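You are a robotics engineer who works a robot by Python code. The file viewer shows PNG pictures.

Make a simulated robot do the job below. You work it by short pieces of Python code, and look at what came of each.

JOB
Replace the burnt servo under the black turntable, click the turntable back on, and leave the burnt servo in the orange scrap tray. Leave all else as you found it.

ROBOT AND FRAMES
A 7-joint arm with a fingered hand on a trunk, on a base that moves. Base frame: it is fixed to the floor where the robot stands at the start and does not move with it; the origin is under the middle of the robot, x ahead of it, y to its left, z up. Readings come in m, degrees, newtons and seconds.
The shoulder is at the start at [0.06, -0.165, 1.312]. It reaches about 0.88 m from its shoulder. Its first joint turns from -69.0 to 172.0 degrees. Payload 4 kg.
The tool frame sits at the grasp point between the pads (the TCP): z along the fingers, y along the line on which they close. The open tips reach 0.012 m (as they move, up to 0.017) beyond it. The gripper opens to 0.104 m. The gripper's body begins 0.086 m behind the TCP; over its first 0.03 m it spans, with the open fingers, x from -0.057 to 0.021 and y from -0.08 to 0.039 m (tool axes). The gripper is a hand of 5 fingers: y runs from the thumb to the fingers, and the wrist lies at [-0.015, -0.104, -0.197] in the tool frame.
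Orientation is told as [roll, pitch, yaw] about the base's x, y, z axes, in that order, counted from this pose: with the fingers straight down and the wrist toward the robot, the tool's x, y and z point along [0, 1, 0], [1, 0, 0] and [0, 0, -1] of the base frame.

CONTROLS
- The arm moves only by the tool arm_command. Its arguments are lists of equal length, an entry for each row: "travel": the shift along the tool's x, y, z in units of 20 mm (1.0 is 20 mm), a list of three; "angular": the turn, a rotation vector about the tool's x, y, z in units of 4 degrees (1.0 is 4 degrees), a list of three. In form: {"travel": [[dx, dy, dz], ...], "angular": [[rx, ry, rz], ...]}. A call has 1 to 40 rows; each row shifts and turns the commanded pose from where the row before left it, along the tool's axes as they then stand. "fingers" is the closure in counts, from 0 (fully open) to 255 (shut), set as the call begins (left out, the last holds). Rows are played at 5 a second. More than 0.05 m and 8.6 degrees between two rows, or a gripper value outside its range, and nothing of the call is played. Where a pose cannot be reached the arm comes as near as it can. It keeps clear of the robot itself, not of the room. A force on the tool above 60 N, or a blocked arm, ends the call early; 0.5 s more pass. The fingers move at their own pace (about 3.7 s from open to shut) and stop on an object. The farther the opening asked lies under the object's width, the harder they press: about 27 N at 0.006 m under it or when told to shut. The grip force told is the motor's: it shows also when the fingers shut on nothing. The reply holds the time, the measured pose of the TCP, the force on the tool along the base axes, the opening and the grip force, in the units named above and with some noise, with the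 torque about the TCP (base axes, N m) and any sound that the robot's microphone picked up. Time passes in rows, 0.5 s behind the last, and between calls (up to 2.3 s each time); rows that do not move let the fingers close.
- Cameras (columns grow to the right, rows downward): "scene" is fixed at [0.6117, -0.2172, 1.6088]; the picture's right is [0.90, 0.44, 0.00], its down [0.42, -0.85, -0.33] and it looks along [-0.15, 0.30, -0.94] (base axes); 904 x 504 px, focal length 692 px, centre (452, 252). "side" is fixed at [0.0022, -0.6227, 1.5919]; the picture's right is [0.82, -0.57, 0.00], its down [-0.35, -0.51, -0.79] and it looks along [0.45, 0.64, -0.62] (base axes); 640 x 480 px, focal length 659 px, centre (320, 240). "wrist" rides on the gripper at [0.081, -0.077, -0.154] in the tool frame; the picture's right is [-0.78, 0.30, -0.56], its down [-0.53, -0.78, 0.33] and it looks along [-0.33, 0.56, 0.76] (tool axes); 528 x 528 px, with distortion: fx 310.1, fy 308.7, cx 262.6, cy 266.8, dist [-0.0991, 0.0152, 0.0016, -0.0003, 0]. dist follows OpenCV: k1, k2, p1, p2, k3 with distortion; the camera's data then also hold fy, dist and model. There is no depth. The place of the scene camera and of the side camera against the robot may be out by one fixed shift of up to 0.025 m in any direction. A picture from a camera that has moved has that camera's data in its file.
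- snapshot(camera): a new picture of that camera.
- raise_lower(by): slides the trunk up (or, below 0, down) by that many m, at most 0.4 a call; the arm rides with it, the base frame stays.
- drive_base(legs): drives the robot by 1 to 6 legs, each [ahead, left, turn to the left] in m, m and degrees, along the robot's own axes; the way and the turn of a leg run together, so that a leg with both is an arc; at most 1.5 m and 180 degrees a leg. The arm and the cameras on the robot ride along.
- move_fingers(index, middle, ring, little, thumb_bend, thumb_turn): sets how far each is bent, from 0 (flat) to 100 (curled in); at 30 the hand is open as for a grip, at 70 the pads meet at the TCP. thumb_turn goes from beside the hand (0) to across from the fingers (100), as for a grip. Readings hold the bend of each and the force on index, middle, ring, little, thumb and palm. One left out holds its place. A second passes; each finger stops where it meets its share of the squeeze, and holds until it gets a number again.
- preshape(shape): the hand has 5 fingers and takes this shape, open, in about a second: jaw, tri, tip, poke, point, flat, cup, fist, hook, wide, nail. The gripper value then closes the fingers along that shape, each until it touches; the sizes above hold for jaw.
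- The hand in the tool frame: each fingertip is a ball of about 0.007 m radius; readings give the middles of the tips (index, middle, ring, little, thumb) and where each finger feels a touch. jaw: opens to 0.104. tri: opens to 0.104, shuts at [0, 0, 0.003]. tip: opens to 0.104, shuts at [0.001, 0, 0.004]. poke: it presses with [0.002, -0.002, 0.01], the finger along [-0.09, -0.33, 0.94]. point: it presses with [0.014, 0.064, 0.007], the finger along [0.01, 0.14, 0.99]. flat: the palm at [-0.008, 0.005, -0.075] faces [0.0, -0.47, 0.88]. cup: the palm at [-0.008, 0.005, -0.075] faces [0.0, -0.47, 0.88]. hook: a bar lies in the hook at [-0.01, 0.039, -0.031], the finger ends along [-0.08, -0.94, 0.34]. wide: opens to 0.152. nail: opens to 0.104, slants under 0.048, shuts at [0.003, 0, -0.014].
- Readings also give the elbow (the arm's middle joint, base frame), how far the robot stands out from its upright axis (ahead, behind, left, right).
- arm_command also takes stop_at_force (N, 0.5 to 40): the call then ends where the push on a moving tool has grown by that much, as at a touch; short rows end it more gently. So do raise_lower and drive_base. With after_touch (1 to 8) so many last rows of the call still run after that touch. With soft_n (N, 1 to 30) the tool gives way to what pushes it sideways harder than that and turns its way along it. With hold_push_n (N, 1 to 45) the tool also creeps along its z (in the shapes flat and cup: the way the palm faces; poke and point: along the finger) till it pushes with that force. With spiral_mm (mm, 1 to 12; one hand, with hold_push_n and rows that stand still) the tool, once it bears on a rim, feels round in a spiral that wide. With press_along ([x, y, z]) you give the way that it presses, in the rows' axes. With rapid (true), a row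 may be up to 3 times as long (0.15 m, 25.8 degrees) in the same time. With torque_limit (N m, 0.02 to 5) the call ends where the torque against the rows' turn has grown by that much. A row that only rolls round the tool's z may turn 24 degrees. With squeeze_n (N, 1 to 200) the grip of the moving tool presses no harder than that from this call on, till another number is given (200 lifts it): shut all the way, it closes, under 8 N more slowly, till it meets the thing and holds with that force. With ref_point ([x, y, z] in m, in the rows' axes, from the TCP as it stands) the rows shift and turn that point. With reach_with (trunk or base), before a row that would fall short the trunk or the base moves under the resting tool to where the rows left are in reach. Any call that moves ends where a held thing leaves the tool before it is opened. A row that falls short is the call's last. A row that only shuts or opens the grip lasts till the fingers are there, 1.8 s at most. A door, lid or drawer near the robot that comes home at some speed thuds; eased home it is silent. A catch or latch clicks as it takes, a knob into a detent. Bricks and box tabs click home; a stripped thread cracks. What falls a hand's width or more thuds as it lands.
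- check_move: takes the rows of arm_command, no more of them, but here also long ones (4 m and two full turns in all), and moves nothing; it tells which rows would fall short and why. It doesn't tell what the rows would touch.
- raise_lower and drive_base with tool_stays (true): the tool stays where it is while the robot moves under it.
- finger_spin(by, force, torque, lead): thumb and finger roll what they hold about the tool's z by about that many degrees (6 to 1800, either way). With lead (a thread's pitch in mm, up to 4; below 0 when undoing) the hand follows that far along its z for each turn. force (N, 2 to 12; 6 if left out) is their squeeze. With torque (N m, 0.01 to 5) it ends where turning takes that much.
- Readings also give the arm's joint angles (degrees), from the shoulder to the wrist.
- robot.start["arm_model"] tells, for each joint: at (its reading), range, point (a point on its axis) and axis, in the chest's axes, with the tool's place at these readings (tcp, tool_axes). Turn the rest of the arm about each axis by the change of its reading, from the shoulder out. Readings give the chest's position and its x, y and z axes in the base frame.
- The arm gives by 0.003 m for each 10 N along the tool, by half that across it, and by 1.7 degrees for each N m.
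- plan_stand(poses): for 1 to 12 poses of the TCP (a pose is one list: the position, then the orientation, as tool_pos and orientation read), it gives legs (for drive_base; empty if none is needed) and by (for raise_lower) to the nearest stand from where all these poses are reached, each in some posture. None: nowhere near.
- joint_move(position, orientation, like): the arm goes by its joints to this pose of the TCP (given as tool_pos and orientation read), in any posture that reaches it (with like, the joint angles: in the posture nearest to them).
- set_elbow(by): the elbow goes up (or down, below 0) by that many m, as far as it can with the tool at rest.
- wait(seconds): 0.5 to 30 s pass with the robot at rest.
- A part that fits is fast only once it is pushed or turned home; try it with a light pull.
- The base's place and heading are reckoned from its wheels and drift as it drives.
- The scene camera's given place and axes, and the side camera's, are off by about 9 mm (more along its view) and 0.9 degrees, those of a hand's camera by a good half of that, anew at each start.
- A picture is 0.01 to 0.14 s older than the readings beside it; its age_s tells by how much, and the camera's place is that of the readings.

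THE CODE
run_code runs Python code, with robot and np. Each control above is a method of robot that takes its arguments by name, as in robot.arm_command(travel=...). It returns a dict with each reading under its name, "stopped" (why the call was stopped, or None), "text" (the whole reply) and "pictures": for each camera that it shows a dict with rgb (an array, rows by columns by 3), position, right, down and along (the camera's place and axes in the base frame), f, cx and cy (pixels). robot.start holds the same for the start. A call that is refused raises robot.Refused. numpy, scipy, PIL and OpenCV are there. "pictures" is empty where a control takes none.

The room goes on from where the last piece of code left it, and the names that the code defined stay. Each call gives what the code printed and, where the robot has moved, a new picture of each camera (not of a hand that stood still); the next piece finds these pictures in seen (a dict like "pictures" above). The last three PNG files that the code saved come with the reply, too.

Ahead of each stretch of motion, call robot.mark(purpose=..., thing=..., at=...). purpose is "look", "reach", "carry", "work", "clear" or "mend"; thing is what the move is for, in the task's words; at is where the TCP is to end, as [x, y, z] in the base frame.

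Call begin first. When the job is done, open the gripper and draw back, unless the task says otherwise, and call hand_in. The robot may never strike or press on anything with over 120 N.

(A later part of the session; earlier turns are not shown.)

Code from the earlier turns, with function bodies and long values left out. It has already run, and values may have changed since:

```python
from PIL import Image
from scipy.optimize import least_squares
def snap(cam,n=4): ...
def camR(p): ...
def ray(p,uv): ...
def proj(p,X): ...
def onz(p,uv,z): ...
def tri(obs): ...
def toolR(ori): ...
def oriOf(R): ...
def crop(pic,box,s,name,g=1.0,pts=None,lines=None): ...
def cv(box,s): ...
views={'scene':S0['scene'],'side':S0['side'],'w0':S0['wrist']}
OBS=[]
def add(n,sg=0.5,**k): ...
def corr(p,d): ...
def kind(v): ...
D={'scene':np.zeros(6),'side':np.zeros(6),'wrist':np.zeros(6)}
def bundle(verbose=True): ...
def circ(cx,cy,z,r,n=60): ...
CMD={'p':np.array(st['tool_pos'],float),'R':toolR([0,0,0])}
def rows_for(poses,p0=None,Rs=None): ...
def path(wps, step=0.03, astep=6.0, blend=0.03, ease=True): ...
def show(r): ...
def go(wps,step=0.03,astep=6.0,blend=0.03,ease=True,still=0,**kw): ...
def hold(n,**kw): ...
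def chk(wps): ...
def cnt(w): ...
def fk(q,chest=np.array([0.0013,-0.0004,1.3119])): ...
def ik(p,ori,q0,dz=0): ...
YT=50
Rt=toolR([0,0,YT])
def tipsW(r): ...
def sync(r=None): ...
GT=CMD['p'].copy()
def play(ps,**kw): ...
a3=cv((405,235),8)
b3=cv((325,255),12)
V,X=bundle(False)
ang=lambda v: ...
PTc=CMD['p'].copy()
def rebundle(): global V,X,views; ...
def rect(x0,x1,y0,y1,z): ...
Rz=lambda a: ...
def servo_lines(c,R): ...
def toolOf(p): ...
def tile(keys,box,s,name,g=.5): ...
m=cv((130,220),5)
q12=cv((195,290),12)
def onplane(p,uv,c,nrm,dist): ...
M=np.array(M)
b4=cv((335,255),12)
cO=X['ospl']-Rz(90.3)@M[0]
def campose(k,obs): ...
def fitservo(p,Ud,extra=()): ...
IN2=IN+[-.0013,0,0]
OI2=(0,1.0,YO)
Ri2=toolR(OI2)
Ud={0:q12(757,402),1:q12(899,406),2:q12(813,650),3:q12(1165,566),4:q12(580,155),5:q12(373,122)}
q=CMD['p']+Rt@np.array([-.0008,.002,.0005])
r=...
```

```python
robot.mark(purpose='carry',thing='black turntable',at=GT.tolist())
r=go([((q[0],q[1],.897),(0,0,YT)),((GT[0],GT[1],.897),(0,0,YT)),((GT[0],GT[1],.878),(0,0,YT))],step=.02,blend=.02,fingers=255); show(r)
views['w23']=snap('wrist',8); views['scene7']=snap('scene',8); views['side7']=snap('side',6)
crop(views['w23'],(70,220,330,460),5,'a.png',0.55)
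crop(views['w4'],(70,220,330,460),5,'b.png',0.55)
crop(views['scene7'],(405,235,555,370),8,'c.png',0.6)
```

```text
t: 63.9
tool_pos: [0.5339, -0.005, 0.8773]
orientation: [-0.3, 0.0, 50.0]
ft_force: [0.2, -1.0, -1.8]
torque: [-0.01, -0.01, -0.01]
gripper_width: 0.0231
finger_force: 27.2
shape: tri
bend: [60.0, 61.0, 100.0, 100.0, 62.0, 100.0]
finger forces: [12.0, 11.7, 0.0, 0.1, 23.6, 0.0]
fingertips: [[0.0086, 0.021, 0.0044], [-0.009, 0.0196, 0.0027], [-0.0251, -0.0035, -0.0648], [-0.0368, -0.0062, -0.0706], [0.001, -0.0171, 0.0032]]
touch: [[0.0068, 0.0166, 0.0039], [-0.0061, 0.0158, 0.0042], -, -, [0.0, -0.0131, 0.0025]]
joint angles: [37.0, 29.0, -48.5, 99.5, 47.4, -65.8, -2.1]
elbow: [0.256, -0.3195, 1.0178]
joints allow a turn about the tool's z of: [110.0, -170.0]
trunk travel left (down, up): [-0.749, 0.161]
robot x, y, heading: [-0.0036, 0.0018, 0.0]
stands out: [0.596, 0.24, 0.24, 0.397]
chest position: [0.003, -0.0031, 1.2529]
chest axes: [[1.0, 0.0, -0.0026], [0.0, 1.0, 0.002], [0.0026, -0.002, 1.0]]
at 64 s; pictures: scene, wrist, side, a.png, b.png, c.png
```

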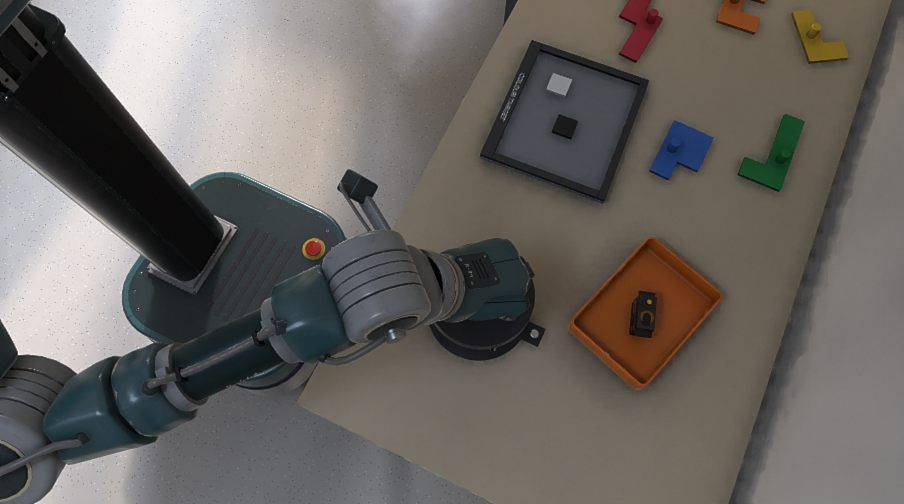

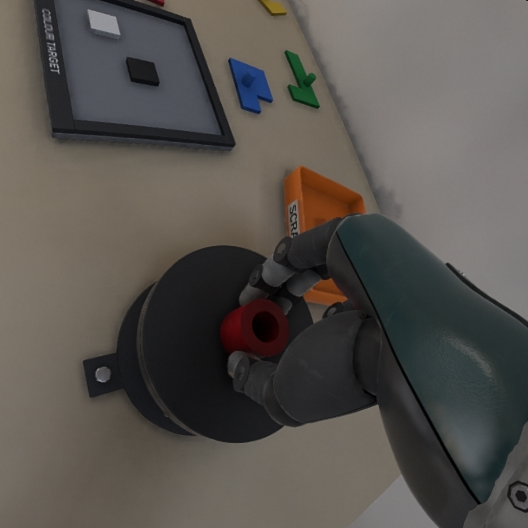

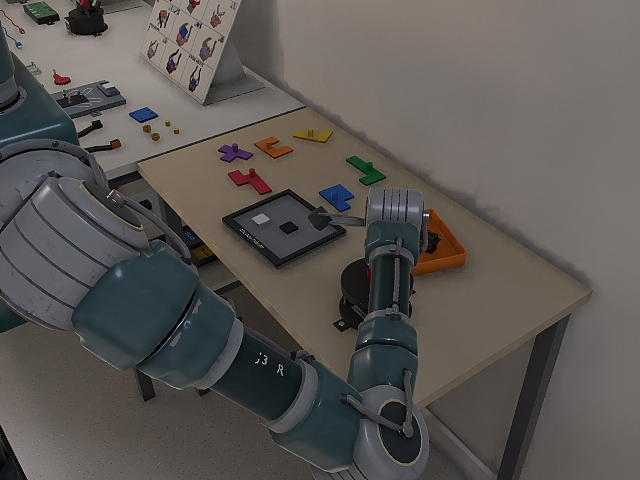

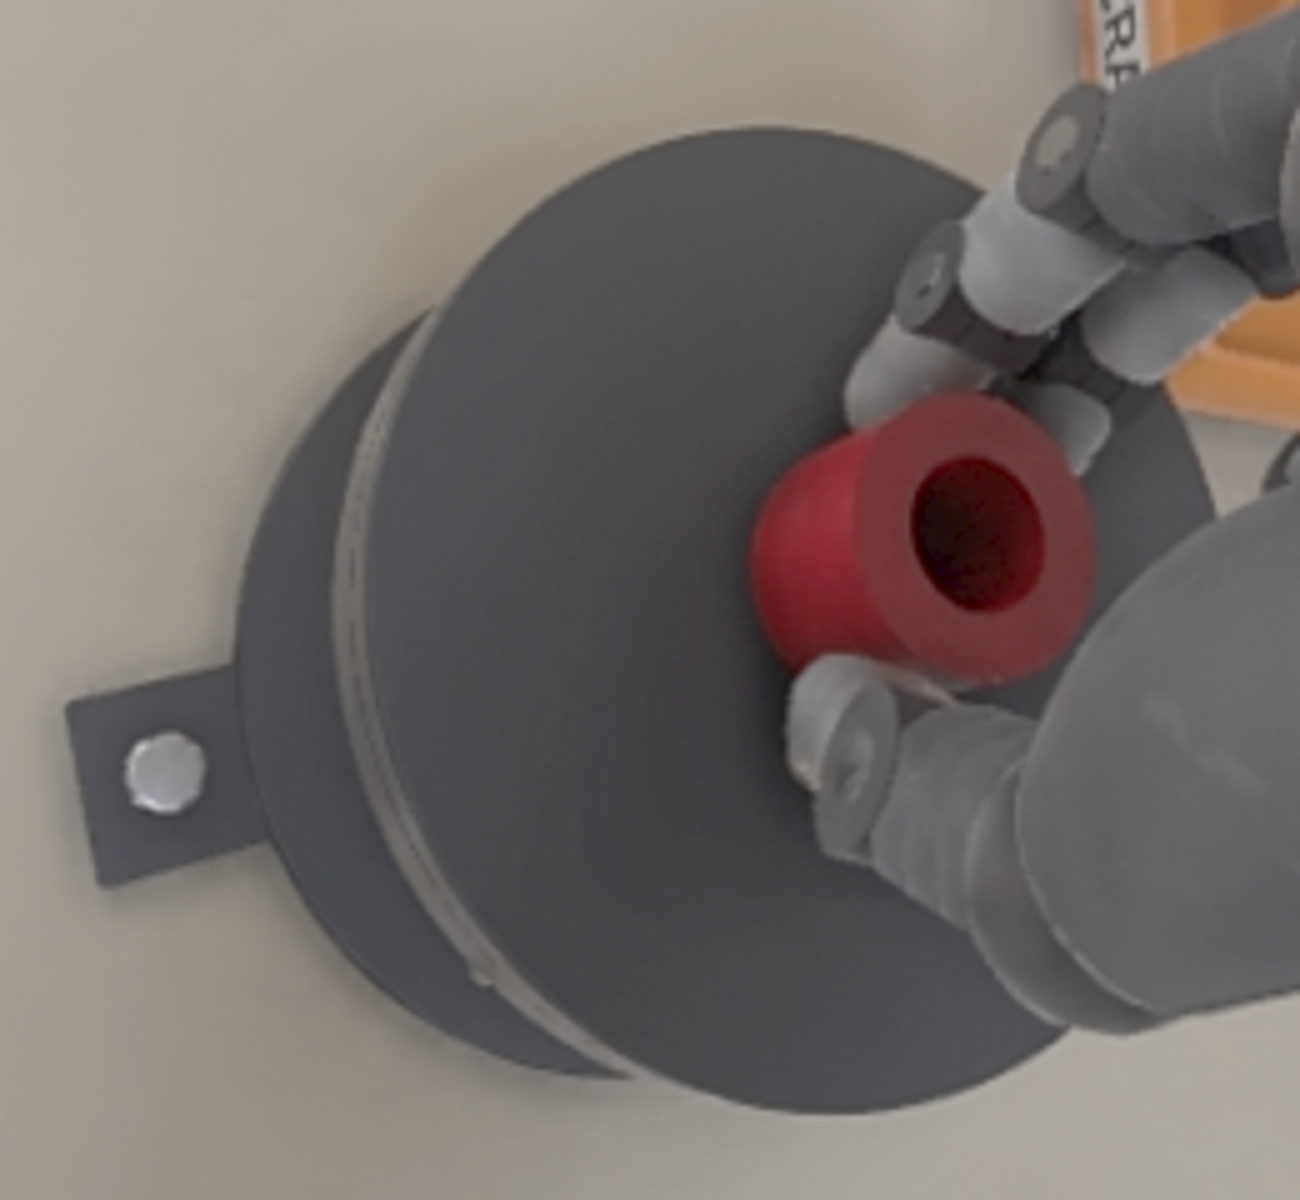

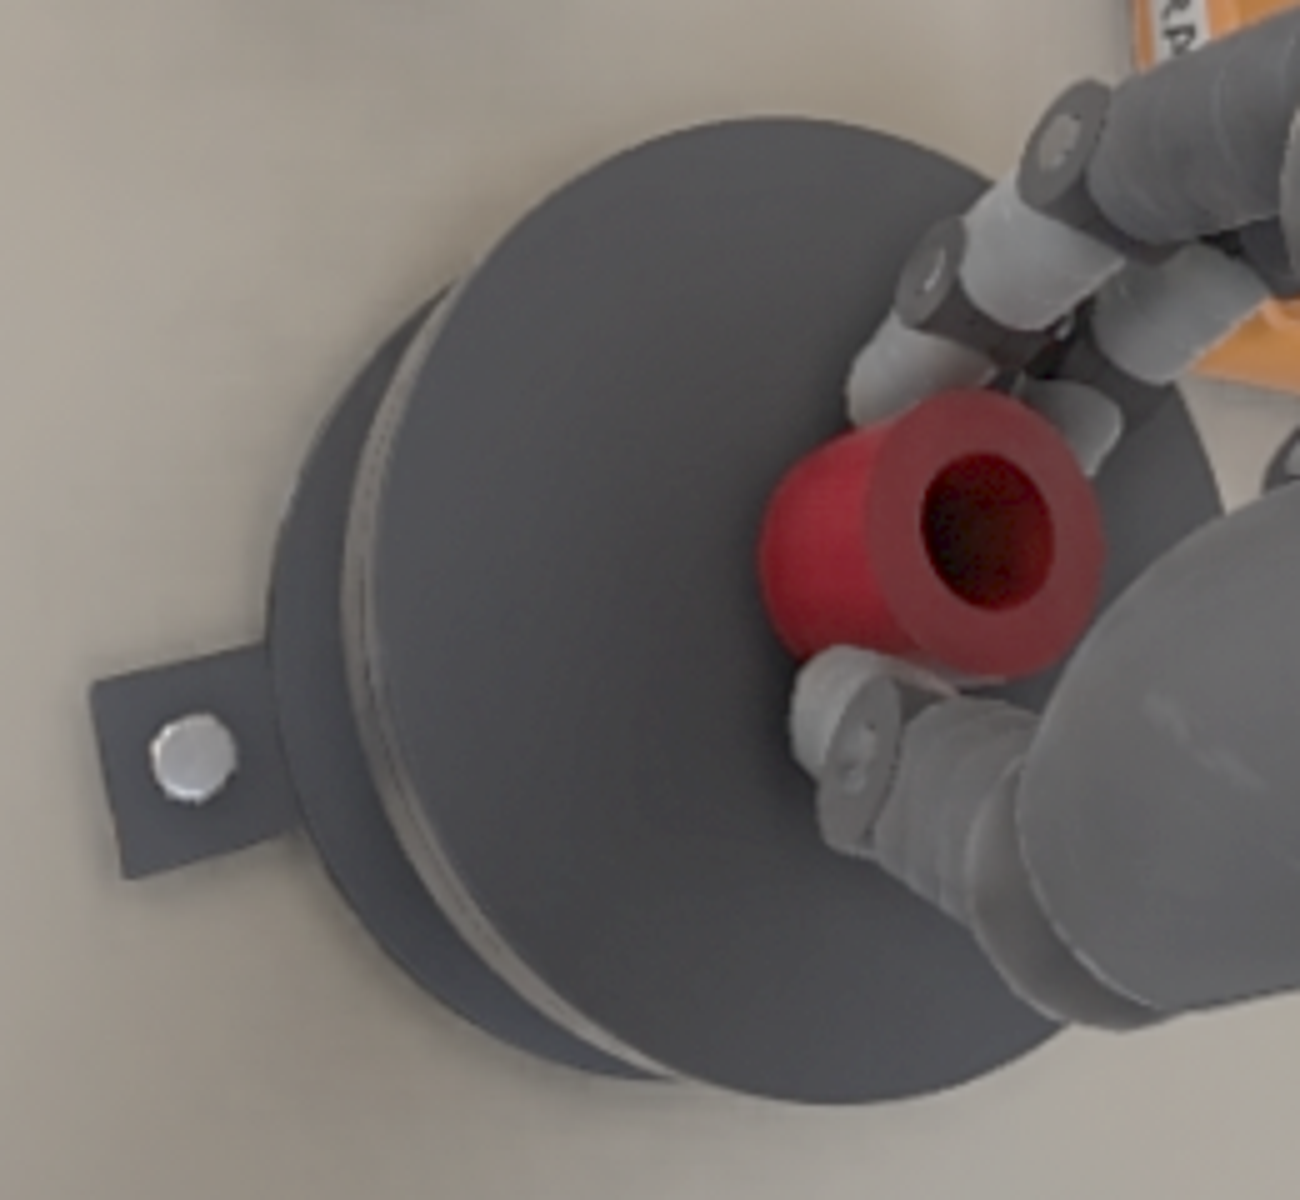

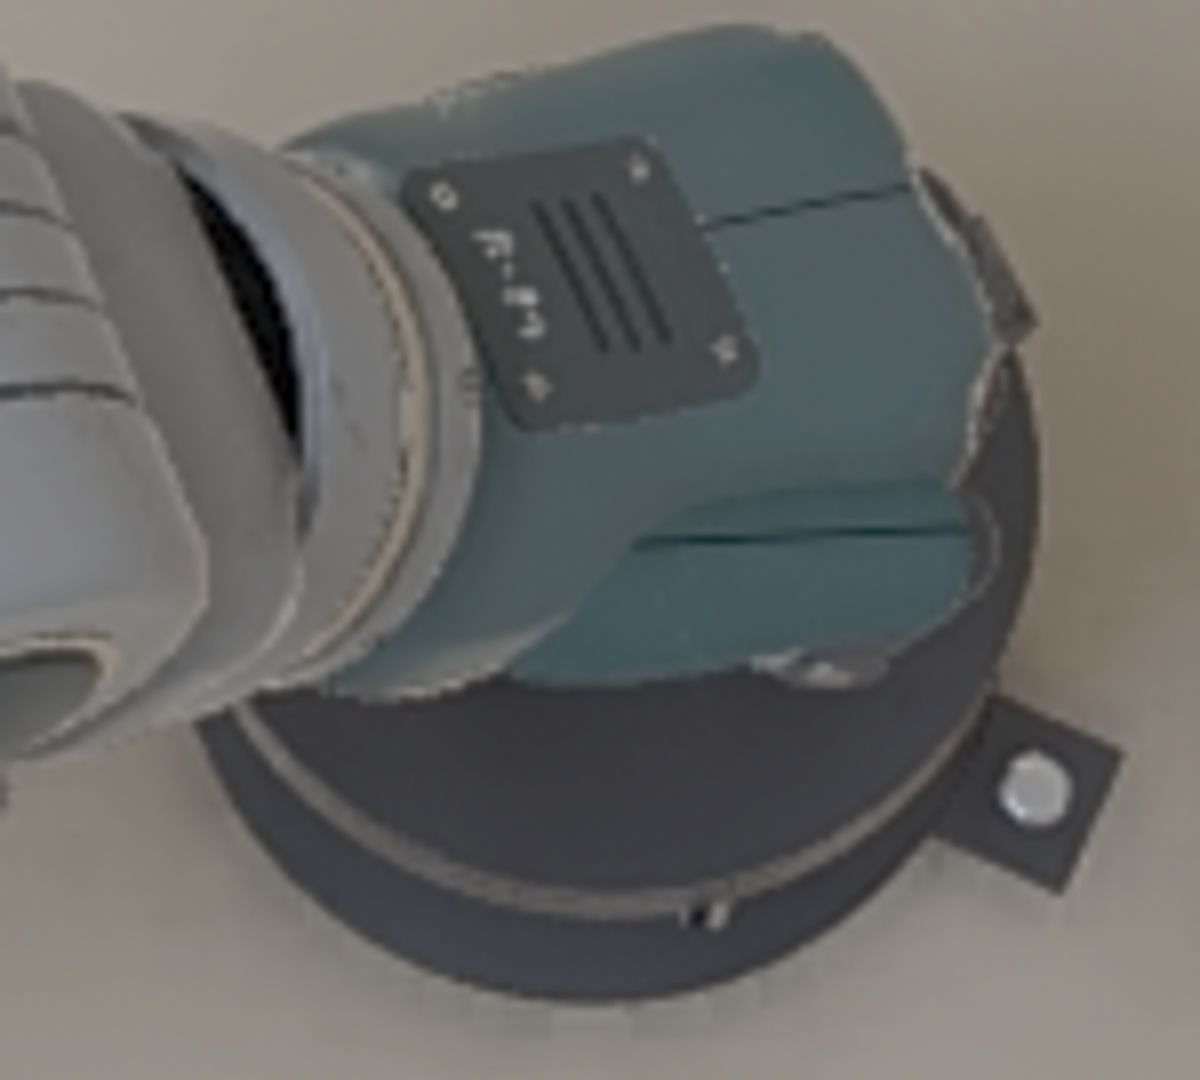

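```python
from scipy.ndimage import map_coordinates, gaussian_filter
def edgepts(p,img,P3,sel,sign,rng=3.0,thr=4):
    uv=proj(p,P3); c=uv.mean(0); t=np.gradient(uv,axis=0); nr=np.c_[t[:,1],-t[:,0]]; nr/=np.linalg.norm(nr,axis=1)[:,None]
    nr*=np.sign(((uv-c)*nr).sum(1))[:,None]; out=[]
    s=np.arange(-rng,rng+.01,.1)
    for u,n_ in zip(uv,nr):
        if not sel(u): continue
        pr=map_coordinates(img,[u[1]+s*n_[1]-.5,u[0]+s*n_[0]-.5],order=3); g_=sign*np.gradient(pr,s); i=g_.argmax()
        if g_[i]>thr and 0<i<len(s)-1: out.append(u+s[i]*n_)
    return np.array(out)
def rays(p,U):
    rr=[ray(p,u) for u in U]; return rr[0][0],np.array([x[1] for x in rr])
def cres(od,c,n_,r_):
    o,dd=od; P_=o+dd*((c-o)@n_/(dd@n_))[:,None]; return np.linalg.norm(P_-c,axis=1)-r_
def fitdisc(k,c0,rad=None,extra=None):
    p=V[k]; gray=gaussian_filter(p['rgb'].astype(float).mean(2),.6); red=gaussian_filter(p['rgb'][...,0].astype(float)+p['rgb'][...,1]*2.,.6)
    E1=edgepts(p,gray,circ(c0[0],c0[1],c0[2],.06,200),lambda u:(u[1]<270 and 168<u[0]<258) or (u[1]>428 and 222<u[0]<275),1)
    E2=edgepts(p,red,circ(c0[0],c0[1],c0[2]+.025,.009,60),lambda u:True,1)
    o1,o2=rays(p,E1),rays(p,E2)
    def f(x):
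        if rad is None: n_=np.array([0,0,1.]); r1,r2,hh=.06,x[3],x[4]
        else: n_=np.array([x[3],x[4],1]);n_/=np.linalg.norm(n_); r1,r2,hh=rad
        r=np.r_[cres(o1,x[:3],n_,r1),cres(o2,x[:3]+hh*n_,n_,r2)]
        if extra is not None: r=np.r_[r,.5*cres(extra,x[:3],n_,r1)]
        return r*1000
    s=least_squares(f,np.r_[c0,(.009,.025) if rad is None else (0,0)],x_scale=.01,loss='soft_l1',f_scale=.2)
    print(k,len(E1),len(E2),s.x.round(4),'rms',np.sqrt((s.fun**2).mean()).round(2)); return s.x
z5=cv((70,220),5); z5b=cv((70,230),5)
add('tabA',w4=z5(88,684),w2=z5b(38,705),w11=m(60,1236),scene=a3(132,293),side=b3(92,827))
add('tabB',w4=z5(124,883),w2=z5b(68,867),w11=m(264,1302),scene=a3(62,428),side=b3(198,927))
add('boltL',w23=z5(166,772));add('tabA',w23=z5(64,704));add('tabB',w23=z5(101,891))
# far features by corner tracking
def track(k0,k1,name,z):
    p0_,p1_=V[k0],corr(views[k1],D['wrist']); uv0=proj(p0_,X[name])
    gx,gy=np.meshgrid(np.arange(-9,10),np.arange(-9,10)); U0=np.c_[gx.ravel(),gy.ravel()]+uv0
    W=np.array([onz(p0_,u,z) for u in U0]); U1=proj(p1_,W)
    g0=p0_['rgb'].astype(float).mean(2); g1=p1_['rgb'].astype(float).mean(2)
    t0=map_coordinates(g0,[U0[:,1]-.5,U0[:,0]-.5],order=1); best=(-1,)
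    for dx in np.arange(-3,3.01,.2):
        for dy in np.arange(-3,3.01,.2):
            cc=np.corrcoef(t0,map_coordinates(g1,[U1[:,1]-.5+dy,U1[:,0]-.5+dx],order=1))[0,1]
            if cc>best[0]: best=(cc,dx,dy)
    return proj(p1_,X[name])+best[1:],best
for k in ('w4','w23'):
    for n in ('F3','F4','black','white','b1','g2'):
        uv,bb=track('w2',k,n,X[n][2])
        if bb[0]>.9: add(n,**{k:uv})
rebundle()
for k in ('w4','w23'): print(k,((V[k]['position']-corr(views[k],D['wrist'])['position'])*1000).round(1))
for n in ('boltL','tabA','tabB','hub','ospl'): print(n,X[n].round(4),{v:(proj(V[v],X[n])-uv).round(1).tolist() for n_,v,uv,sg in OBS if n_==n})
x4=fitdisc('w4',X['hub']-[0,0,.025])
c0=x4[:3]+[0,0,.0155]
for _ in range(2): x23=fitdisc('w23',c0,(.06,x4[3],x4[4])); c0=x23[:3]
print('offset mm',((x23[:3]-x4[:3])*1000).round(1),'tilt',np.degrees(x23[3:]).round(2))
def gold(p,box):
    im=p['rgb'][box[1]:box[3],box[0]:box[2]].astype(float); wv=np.clip(im[...,0]+im[...,1]-2*im[...,2]-50,0,None)
    yy,xx=np.mgrid[box[1]:box[3],box[0]:box[2]]+.5; return (xx*wv).sum()/wv.sum(),(yy*wv).sum()/wv.sum()
for k in ('scene1','scene6'): print(k,onz(V['scene'],gold(views[k],(474,292,486,303)),.846).round(4))
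```

```text
w4 [-1.2 -0.4  0.3]
w23 [-0.2  0.4  0.2]
boltL [ 0.4623 -0.0022  0.804 ] {'scene': [0.3, -0.2], 'side': [0.1, 0.4], 'w1': [0.1, -0.2], 'w2': [0.5, -0.0], 'w9': [0.0, 0.3], 'w4': [-0.3, -0.0], 'w11': [0.2, -0.0], 'w23': [-0.2, -0.1]}
tabA [0.4525 0.0092 0.8003] {'w4': [-0.3, 0.3], 'w2': [-0.2, -0.4], 'w11': [0.2, -0.2], 'scene': [-0.0, 0.0], 'side': [0.1, -0.1], 'w23': [0.0, -0.1]}
tabB [ 0.4528 -0.0145  0.8005] {'w4': [0.3, 0.2], 'w2': [0.1, 0.1], 'w11': [-0.2, 0.1], 'scene': [0.0, 0.0], 'side': [-0.1, -0.2], 'w23': [-0.2, -0.1]}
hub [ 0.5346 -0.0017  0.873 ] {'scene': [-0.2, -0.2], 'side': [0.1, 0.3], 'w1': [0.3, -0.3], 'w2': [-0.2, -0.1], 'w4': [0.1, 0.2]}
ospl [ 0.5347 -0.0012  0.8472] {'scene': [0.2, -0.3], 'side': [0.0, 0.3], 'w9': [0.2, 0.1], 'w11': [-0.1, -0.1]}
w4 56 60 [ 0.5347 -0.0018  0.8482  0.0089  0.0249] rms 0.08
w23 57 60 [ 0.5348 -0.0017  0.8636 -0.0077  0.0273] rms 0.07
w23 57 60 [ 0.5348 -0.0016  0.8636 -0.0072  0.0273] rms 0.07
offset mm [ 0.1  0.1 15.4] tilt [-0.41  1.56]
scene1 [ 0.5347 -0.0018  0.846 ]
scene6 [ 0.5344 -0.0024  0.846 ]
at 64 s; pictures: none, as the robot has not moved
```

```python
G2=np.array([GT[0]-.0003,GT[1]-.0011,.8626]); OT=(1.3,.3,YT); Rt2=toolR(OT)
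robot.mark(purpose='carry',thing='black turntable',at=G2.tolist())
ps=[(np.array([G2[0],G2[1],z]),Rt2) for z in np.arange(.876,.8555,-.002)]
r=play(ps,stop_at_force=5); show(r)
views['w24']=snap('wrist',8)
def locate(k,zguess):
    obs={}
    for n in ('F3','F4','black','white','b1','g2','boltL','tabA','tabB'):
        uv,bb=track('w23',k,n,X[n][2])
        if bb[0]>.85: obs[n]=uv
    campose(k,obs); c0=np.array([.5345,-.002,zguess])
    for _ in range(3): x=fitdisc(k,c0,(.06,x4[3],x4[4])); c0=x[:3]
    print('offset mm',((x[:3]-x4[:3])*1000).round(1),'tilt',np.degrees(x[3:]).round(2)); return x
crop(views['w24'],(70,220,330,460),5,'a.png',0.55)
x24=locate('w24',r['tool_pos'][2]-.0137)
```

```text
t: 66.4
tool_pos: [0.5344, -0.0061, 0.8633]
orientation: [0.9, -0.1, 49.8]
ft_force: [4.4, 0.1, -1.3]
torque: [0.0, -0.04, -0.04]
gripper_width: 0.0236
finger_force: 26.8
shape: tri
bend: [60.0, 61.0, 100.0, 100.0, 62.0, 100.0]
finger forces: [13.8, 13.6, 0.0, 0.0, 22.8, 0.1]
fingertips: [[0.0091, 0.0209, 0.0028], [-0.009, 0.0196, 0.0027], [-0.0251, -0.0035, -0.0648], [-0.0368, -0.0062, -0.0706], [0.0013, -0.0182, 0.0032]]
touch: [[0.0076, 0.0163, 0.0029], [-0.0059, 0.0158, 0.0061], -, -, [0.0005, -0.013, 0.0031]]
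joint angles: [35.8, 28.9, -48.5, 97.7, 48.1, -63.9, -3.2]
elbow: [0.2531, -0.3125, 1.012]
joints allow a turn about the tool's z of: [120.0, -170.0]
trunk travel left (down, up): [-0.749, 0.161]
robot x, y, heading: [-0.0035, 0.0018, 0.0]
stands out: [0.597, 0.24, 0.24, 0.397]
chest position: [0.0042, -0.0026, 1.2532]
chest axes: [[1.0, 0.0, -0.0034], [0.0, 1.0, 0.002], [0.0034, -0.002, 1.0]]
heard: snap
stopped in row 10: the force on the tool changed by as much as was asked; the commanded pose now lies on the row's line, as far along as the tool got
w24 cam shift [-0.1  0.4 -0.3] [ 0.02 -0.05 -0.02] 1.4
w24 56 60 [ 0.5345 -0.0018  0.8492 -0.0032  0.0061] rms 0.07
w24 56 60 [ 0.5345 -0.0018  0.8492 -0.0035  0.006 ] rms 0.07
w24 56 60 [ 0.5345 -0.0018  0.8492 -0.0034  0.0061] rms 0.07
offset mm [-0.2 -0.1  1. ] tilt [-0.2   0.35]
at 66 s; pictures: scene, wrist, side, a.png
```

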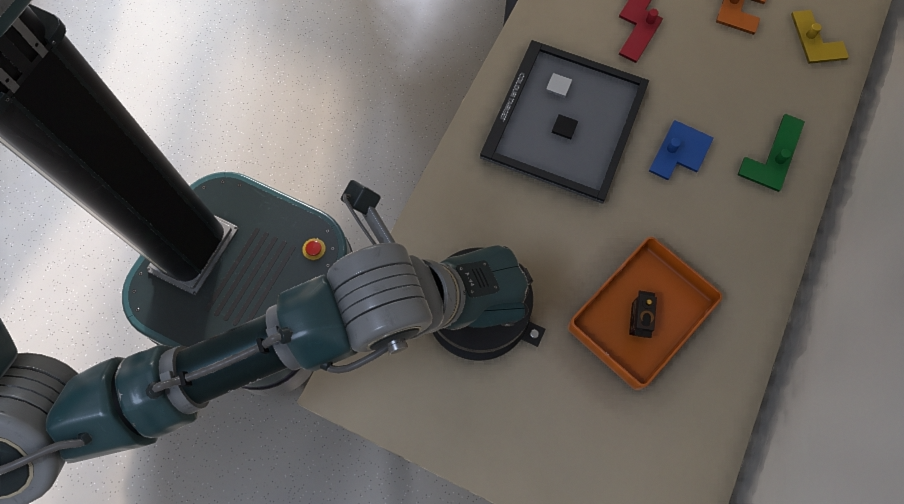

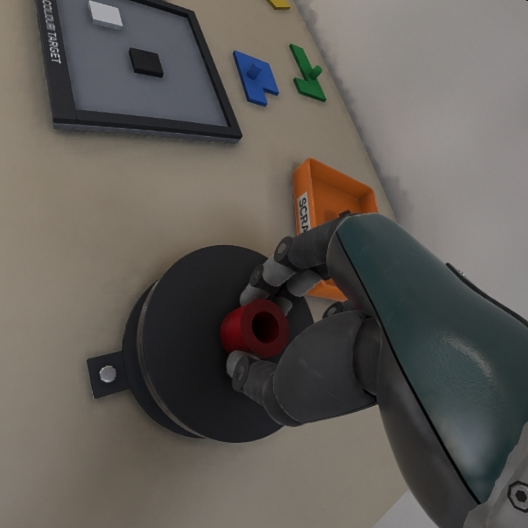

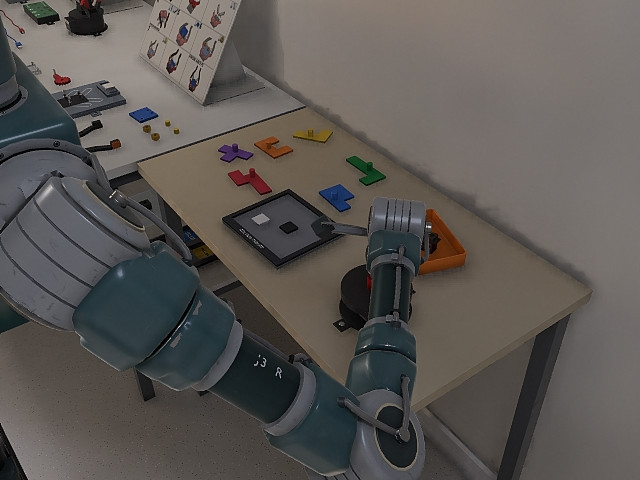

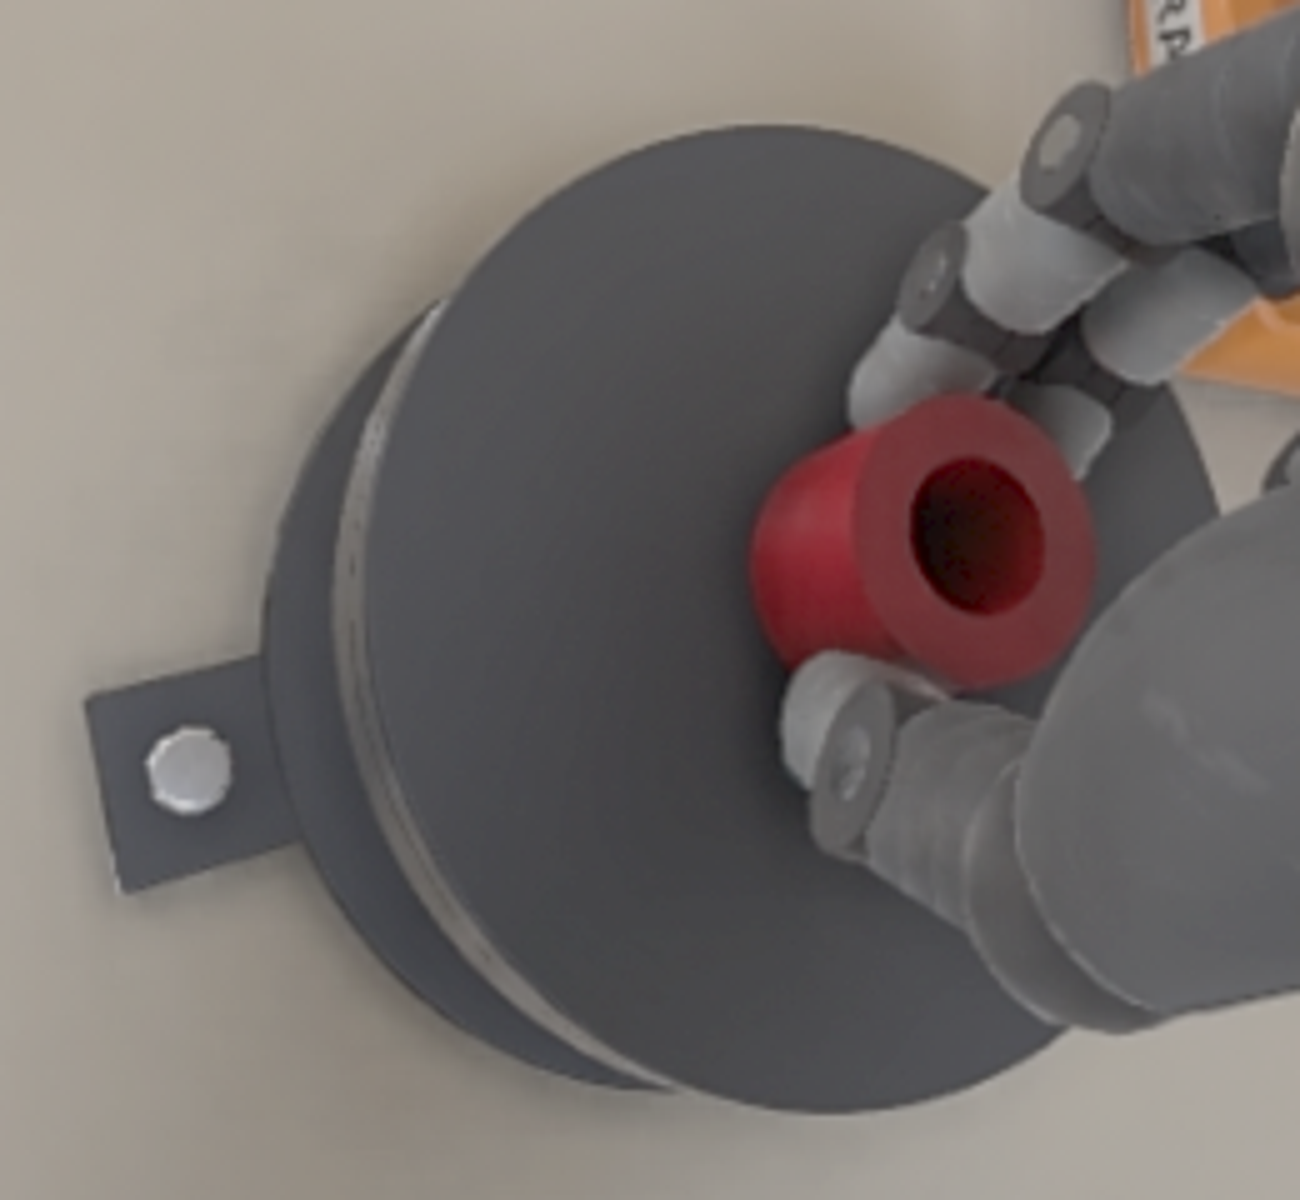

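```python
CMD['p']=np.array([G2[0],G2[1],.8633]); CMD['R']=Rt2.copy()
robot.mark(purpose='work',thing='black turntable',at=[G2[0],G2[1],.862])
G3=np.array([G2[0]+.0006,G2[1],.8633])
ps=[(G3+[0,0,-d_],Rt2) for d_ in (.0015,.003,.0045,.0055,.0055,.0055)]
r=play(ps); show(r)
views['w25']=snap('wrist',8)
x25=locate('w25',.8485)
```

```text
t: 67.8
tool_pos: [0.5343, -0.0047, 0.8621]
orientation: [1.1, -0.2, 49.7]
ft_force: [3.6, -0.8, 8.2]
mean force: [3.1, -0.63, 7.14]
torque: [0.04, -0.05, -0.04]
gripper_width: 0.0238
finger_force: 27.1
shape: tri
bend: [60.0, 61.0, 100.0, 100.0, 62.0, 100.0]
finger forces: [13.9, 13.8, 0.1, 0.1, 25.1, 0.0]
fingertips: [[0.0091, 0.02, 0.0029], [-0.009, 0.0196, 0.0027], [-0.0251, -0.0035, -0.0648], [-0.0368, -0.0062, -0.0706], [0.0013, -0.0182, 0.0032]]
touch: [[0.0074, 0.0166, 0.0031], [-0.0053, 0.0159, 0.0061], -, -, [0.0012, -0.0135, 0.004]]
joint angles: [35.8, 28.7, -48.4, 97.3, 48.2, -63.6, -3.4]
elbow: [0.2495, -0.3144, 1.0134]
joints allow a turn about the tool's z of: [120.0, -160.0]
trunk travel left (down, up): [-0.749, 0.161]
robot x, y, heading: [-0.0036, 0.0018, 0.0]
stands out: [0.598, 0.24, 0.24, 0.396]
chest position: [0.0015, -0.0025, 1.2543]
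chest axes: [[1.0, -0.0001, -0.002], [0.0001, 1.0, 0.0021], [0.002, -0.0021, 1.0]]
w25 cam shift [ 0.  -0.2  0.3] [ 0.06  0.   -0.01] 0.8
w25 55 60 [ 0.5347 -0.0019  0.849  -0.0031  0.0055] rms 0.07
w25 56 60 [ 0.5347 -0.0019  0.8489 -0.0035  0.0054] rms 0.07
w25 56 60 [ 0.5347 -0.0019  0.849  -0.0033  0.0054] rms 0.07
offset mm [-0.  -0.1  0.7] tilt [-0.19  0.31]
at 68 s; pictures: scene, wrist, side
```

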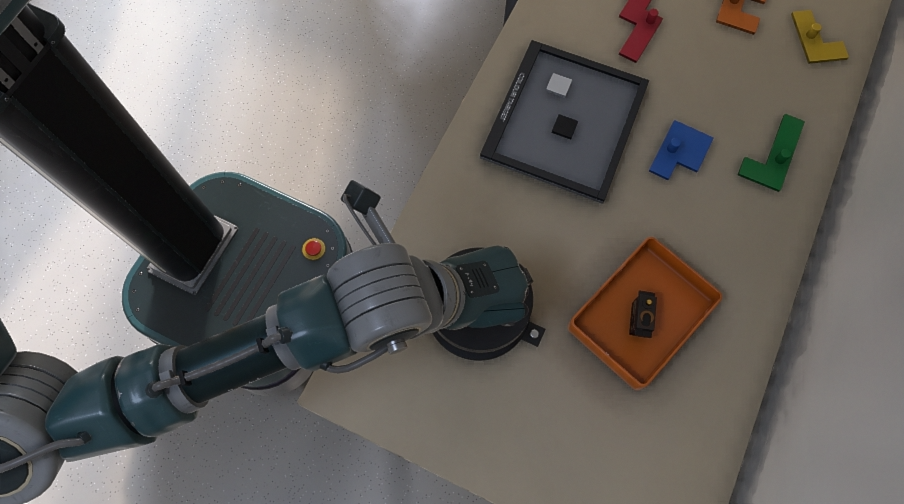

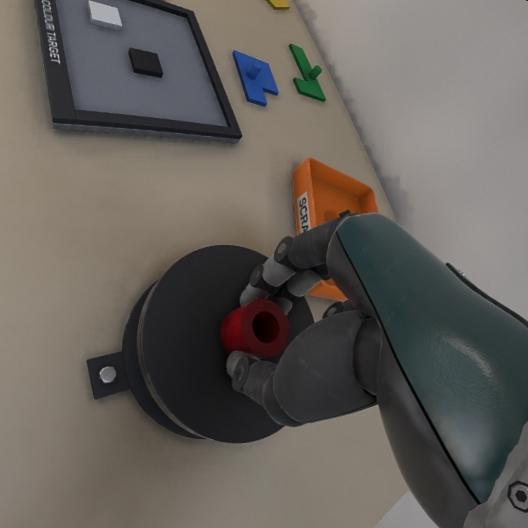

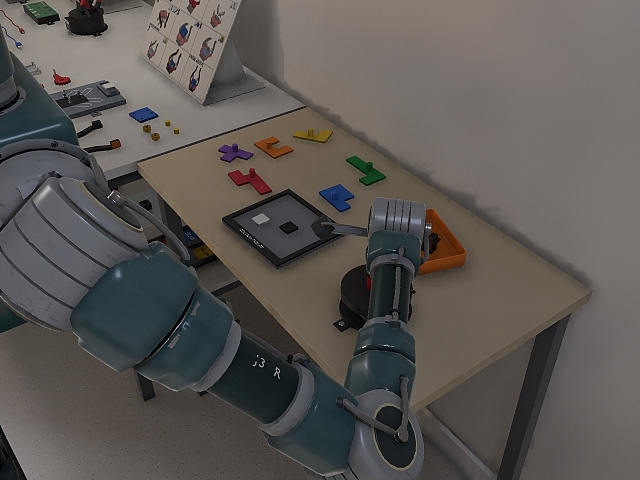

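```python
G4=G3+[.0004,0,0]
ps=[(G4+[0,0,-d_],Rt2) for d_ in (.007,.0085,.01,.01,.01,.01)]
r=play(ps); show(r)
views['w26']=snap('wrist',8)
x26=locate('w26',.8485)
```

```text
t: 69.1
tool_pos: [0.5345, -0.0046, 0.8619]
orientation: [1.1, -0.2, 49.8]
ft_force: [-0.4, -0.7, 15.2]
mean force: [-0.26, -1.14, 15.55]
torque: [-0.07, 0.07, 0.0]
gripper_width: 0.0236
finger_force: 26.8
shape: tri
bend: [60.0, 61.0, 100.0, 100.0, 62.0, 100.0]
finger forces: [13.9, 12.7, 0.1, 0.0, 33.4, 0.0]
fingertips: [[0.0091, 0.02, 0.0029], [-0.0087, 0.0193, 0.0027], [-0.0251, -0.0035, -0.0648], [-0.0368, -0.0062, -0.0706], [0.0013, -0.0182, 0.0032]]
touch: [[0.0077, 0.0162, 0.003], [-0.006, 0.0158, 0.0057], -, -, [0.0019, -0.0146, 0.0045]]
joint angles: [36.0, 28.5, -48.5, 96.7, 48.5, -63.6, -3.8]
elbow: [0.2507, -0.3156, 1.0152]
joints allow a turn about the tool's z of: [120.0, -160.0]
trunk travel left (down, up): [-0.749, 0.161]
robot x, y, heading: [-0.0036, 0.0018, 0.0]
stands out: [0.598, 0.24, 0.24, 0.396]
chest position: [-0.0003, -0.0026, 1.2533]
chest axes: [[1.0, 0.0, -0.0006], [0.0, 1.0, 0.0022], [0.0006, -0.0022, 1.0]]
w26 cam shift [ 0.  -0.2  0.3] [ 0.08 -0.01 -0.05] 2.0
w26 55 60 [ 0.5347 -0.0018  0.8489 -0.0026  0.005 ] rms 0.07
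w26 55 60 [ 0.5347 -0.0018  0.8489 -0.0022  0.0047] rms 0.08
w26 55 60 [ 0.5347 -0.0018  0.8489 -0.0027  0.0048] rms 0.08
offset mm [-0.1 -0.1  0.7] tilt [-0.16  0.27]
at 69 s; pictures: scene, wrist, side
```

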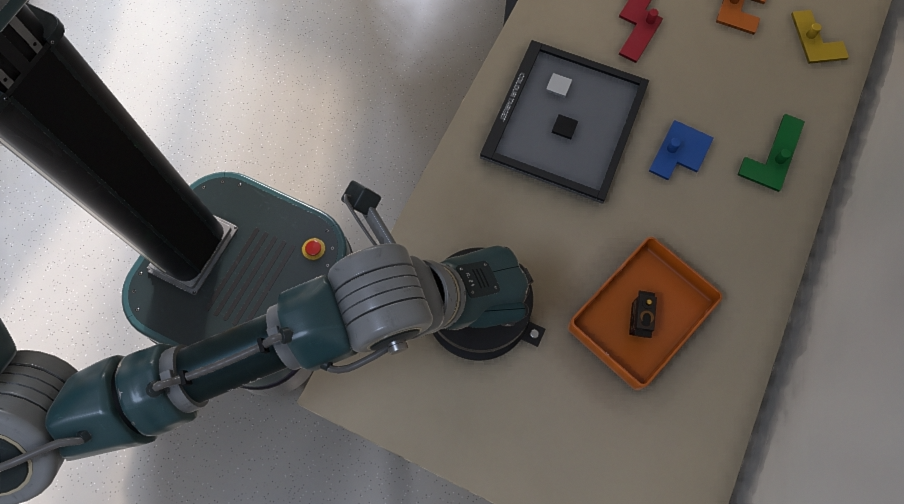

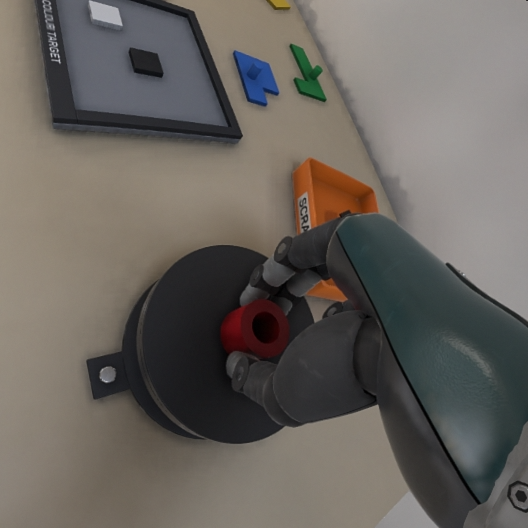

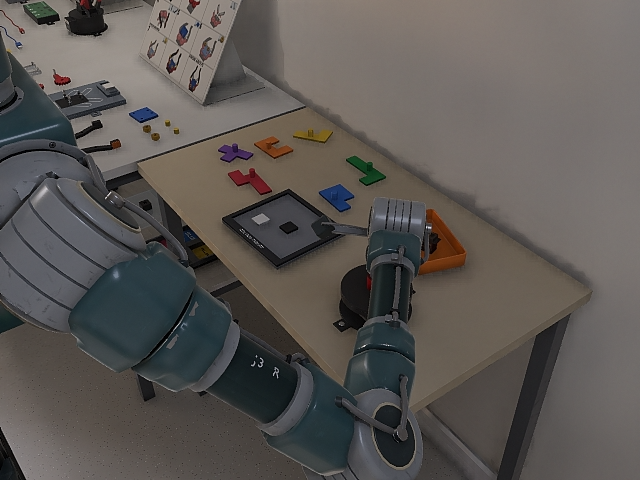

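```python
robot.mark(purpose='work',thing='black turntable',at=[G4[0],G4[1],.8645])
ps=[(np.array([G4[0]+.0004,G4[1],z]),Rt2) for z in (.857,.860,.8625,.864,.8648,.8648,.8648,.8648,.8648)]
r=play(ps); show(r)
views['w27']=snap('wrist',8)
x27=locate('w27',.849)
```

```text
t: 71.0
tool_pos: [0.534, -0.005, 0.8624]
orientation: [1.2, 0.2, 49.6]
ft_force: [2.9, 0.0, -4.3]
mean force: [2.62, -0.42, -3.43]
torque: [-0.03, -0.05, -0.06]
gripper_width: 0.0231
finger_force: 27.6
shape: tri
bend: [60.0, 61.0, 100.0, 100.0, 62.0, 100.0]
finger forces: [13.8, 12.8, 0.0, 0.0, 23.1, 0.1]
fingertips: [[0.0091, 0.02, 0.0029], [-0.0096, 0.0199, 0.0033], [-0.0251, -0.0035, -0.0648], [-0.0368, -0.0062, -0.0706], [0.0013, -0.0182, 0.0032]]
touch: [[0.0063, 0.0163, 0.0034], [-0.006, 0.0159, 0.0057], -, -, [0.0011, -0.0128, 0.0027]]
joint angles: [36.1, 28.6, -48.5, 97.5, 48.2, -64.3, -3.1]
elbow: [0.249, -0.3141, 1.014]
joints allow a turn about the tool's z of: [120.0, -170.0]
trunk travel left (down, up): [-0.749, 0.161]
robot x, y, heading: [-0.0035, 0.0018, 0.0]
stands out: [0.598, 0.24, 0.24, 0.396]
chest position: [0.0045, -0.004, 1.2539]
chest axes: [[1.0, 0.0, -0.0033], [0.0, 1.0, 0.002], [0.0033, -0.002, 1.0]]
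w27 cam shift [ 0.5  0.8 -0.1] [-0.02 -0.09 -0.09] 5.9
w27 55 60 [ 0.5347 -0.0019  0.8486 -0.002   0.0037] rms 0.07
w27 55 60 [ 0.5347 -0.0019  0.8486 -0.0022  0.0038] rms 0.07
w27 55 60 [ 0.5347 -0.0019  0.8486 -0.002   0.0038] rms 0.07
offset mm [-0.  -0.1  0.4] tilt [-0.11  0.22]
at 71 s; pictures: scene, wrist, side
```

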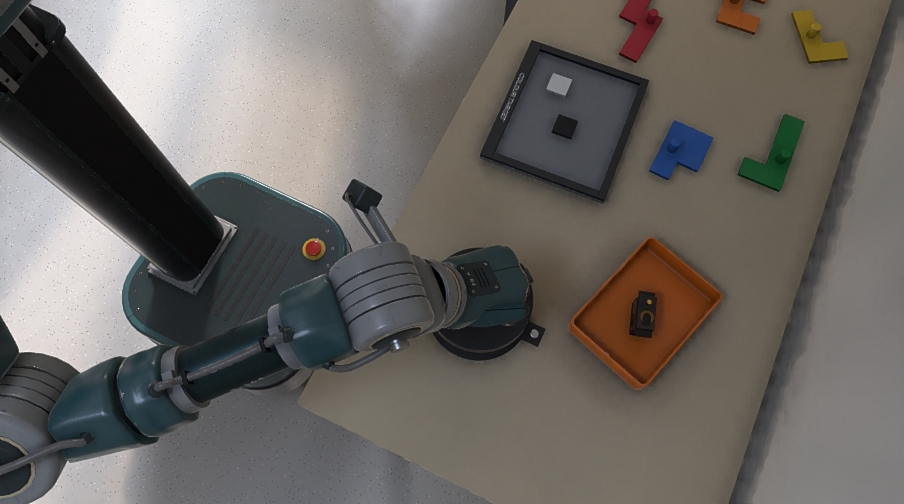

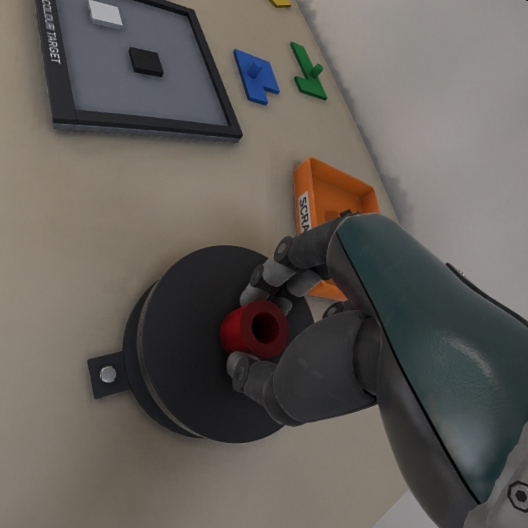

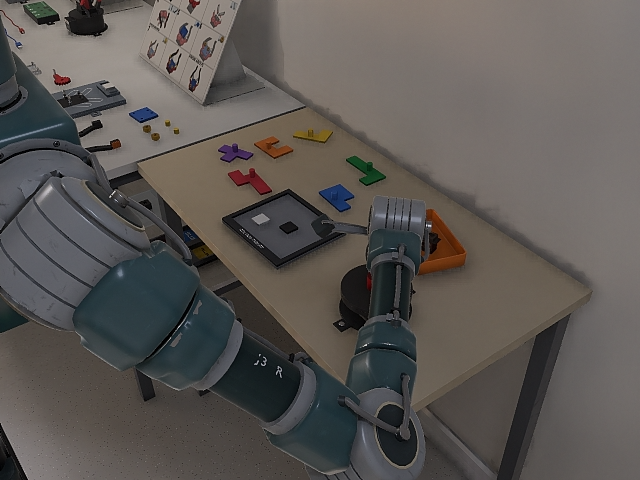

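```python
END=np.array([.41,.06,.98])
robot.mark(purpose='clear',thing='black turntable',at=END.tolist())
pn=np.array([CMD['p'][0],CMD['p'][1],.863])
r=play([(pn,Rt2)]*5,fingers=0); print(r['gripper_width'],r['finger forces'],r.get('heard'))
if r['gripper_width']>.04:
    r=go([((pn[0],pn[1],.93),(0,0,YT)),(END,(0,0,35))],step=.025,blend=.03); show(r)
    views['scene8']=snap('scene',8); views['side8']=snap('side',8); views['w28']=snap('wrist',6)
    tile(['scene','scene8'],(405,235,555,370),4.5,'a.png',.6)
    tile(['side','side8'],(325,255,425,345),6.5,'b.png',.6)
    df=np.abs(views['scene8']['rgb'].astype(float)-views['scene']['rgb']).max(2)
    Image.fromarray(np.clip(df*4,0,255).astype(np.uint8)).save('c.png')
```

```text
0.094 [0.0, 0.0, 0.0, 0.1, 0.1, 0.0] None
t: 76.0
tool_pos: [0.4101, 0.0628, 0.9767]
orientation: [-0.1, -0.2, 35.1]
ft_force: [0.1, -0.2, -0.3]
torque: [-0.02, 0.02, -0.01]
gripper_width: 0.1038
finger_force: 0.1
shape: tri
bend: [30.0, 30.0, 95.0, 96.0, 30.0, 97.0]
finger forces: [0.1, 0.0, 0.1, 0.0, 0.0, 0.0]
fingertips: [[0.0083, 0.0594, 0.0025], [-0.0085, 0.0585, 0.0042], [-0.026, -0.0066, -0.0552], [-0.0357, -0.0086, -0.0617], [0.0006, -0.0602, 0.0021]]
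joint angles: [36.9, 20.7, -53.3, 128.7, 27.3, -95.7, 34.9]
elbow: [0.262, -0.2699, 1.0015]
joints allow a turn about the tool's z of: [30.0, -230.0]
trunk travel left (down, up): [-0.749, 0.161]
robot x, y, heading: [-0.0036, 0.0018, 0.0]
stands out: [0.482, 0.24, 0.24, 0.345]
chest position: [0.0027, -0.0015, 1.2546]
chest axes: [[1.0, 0.0, -0.002], [0.0, 1.0, 0.0015], [0.002, -0.0015, 1.0]]
at 76 s; pictures: scene, wrist, side, a.png, b.png, c.png
```

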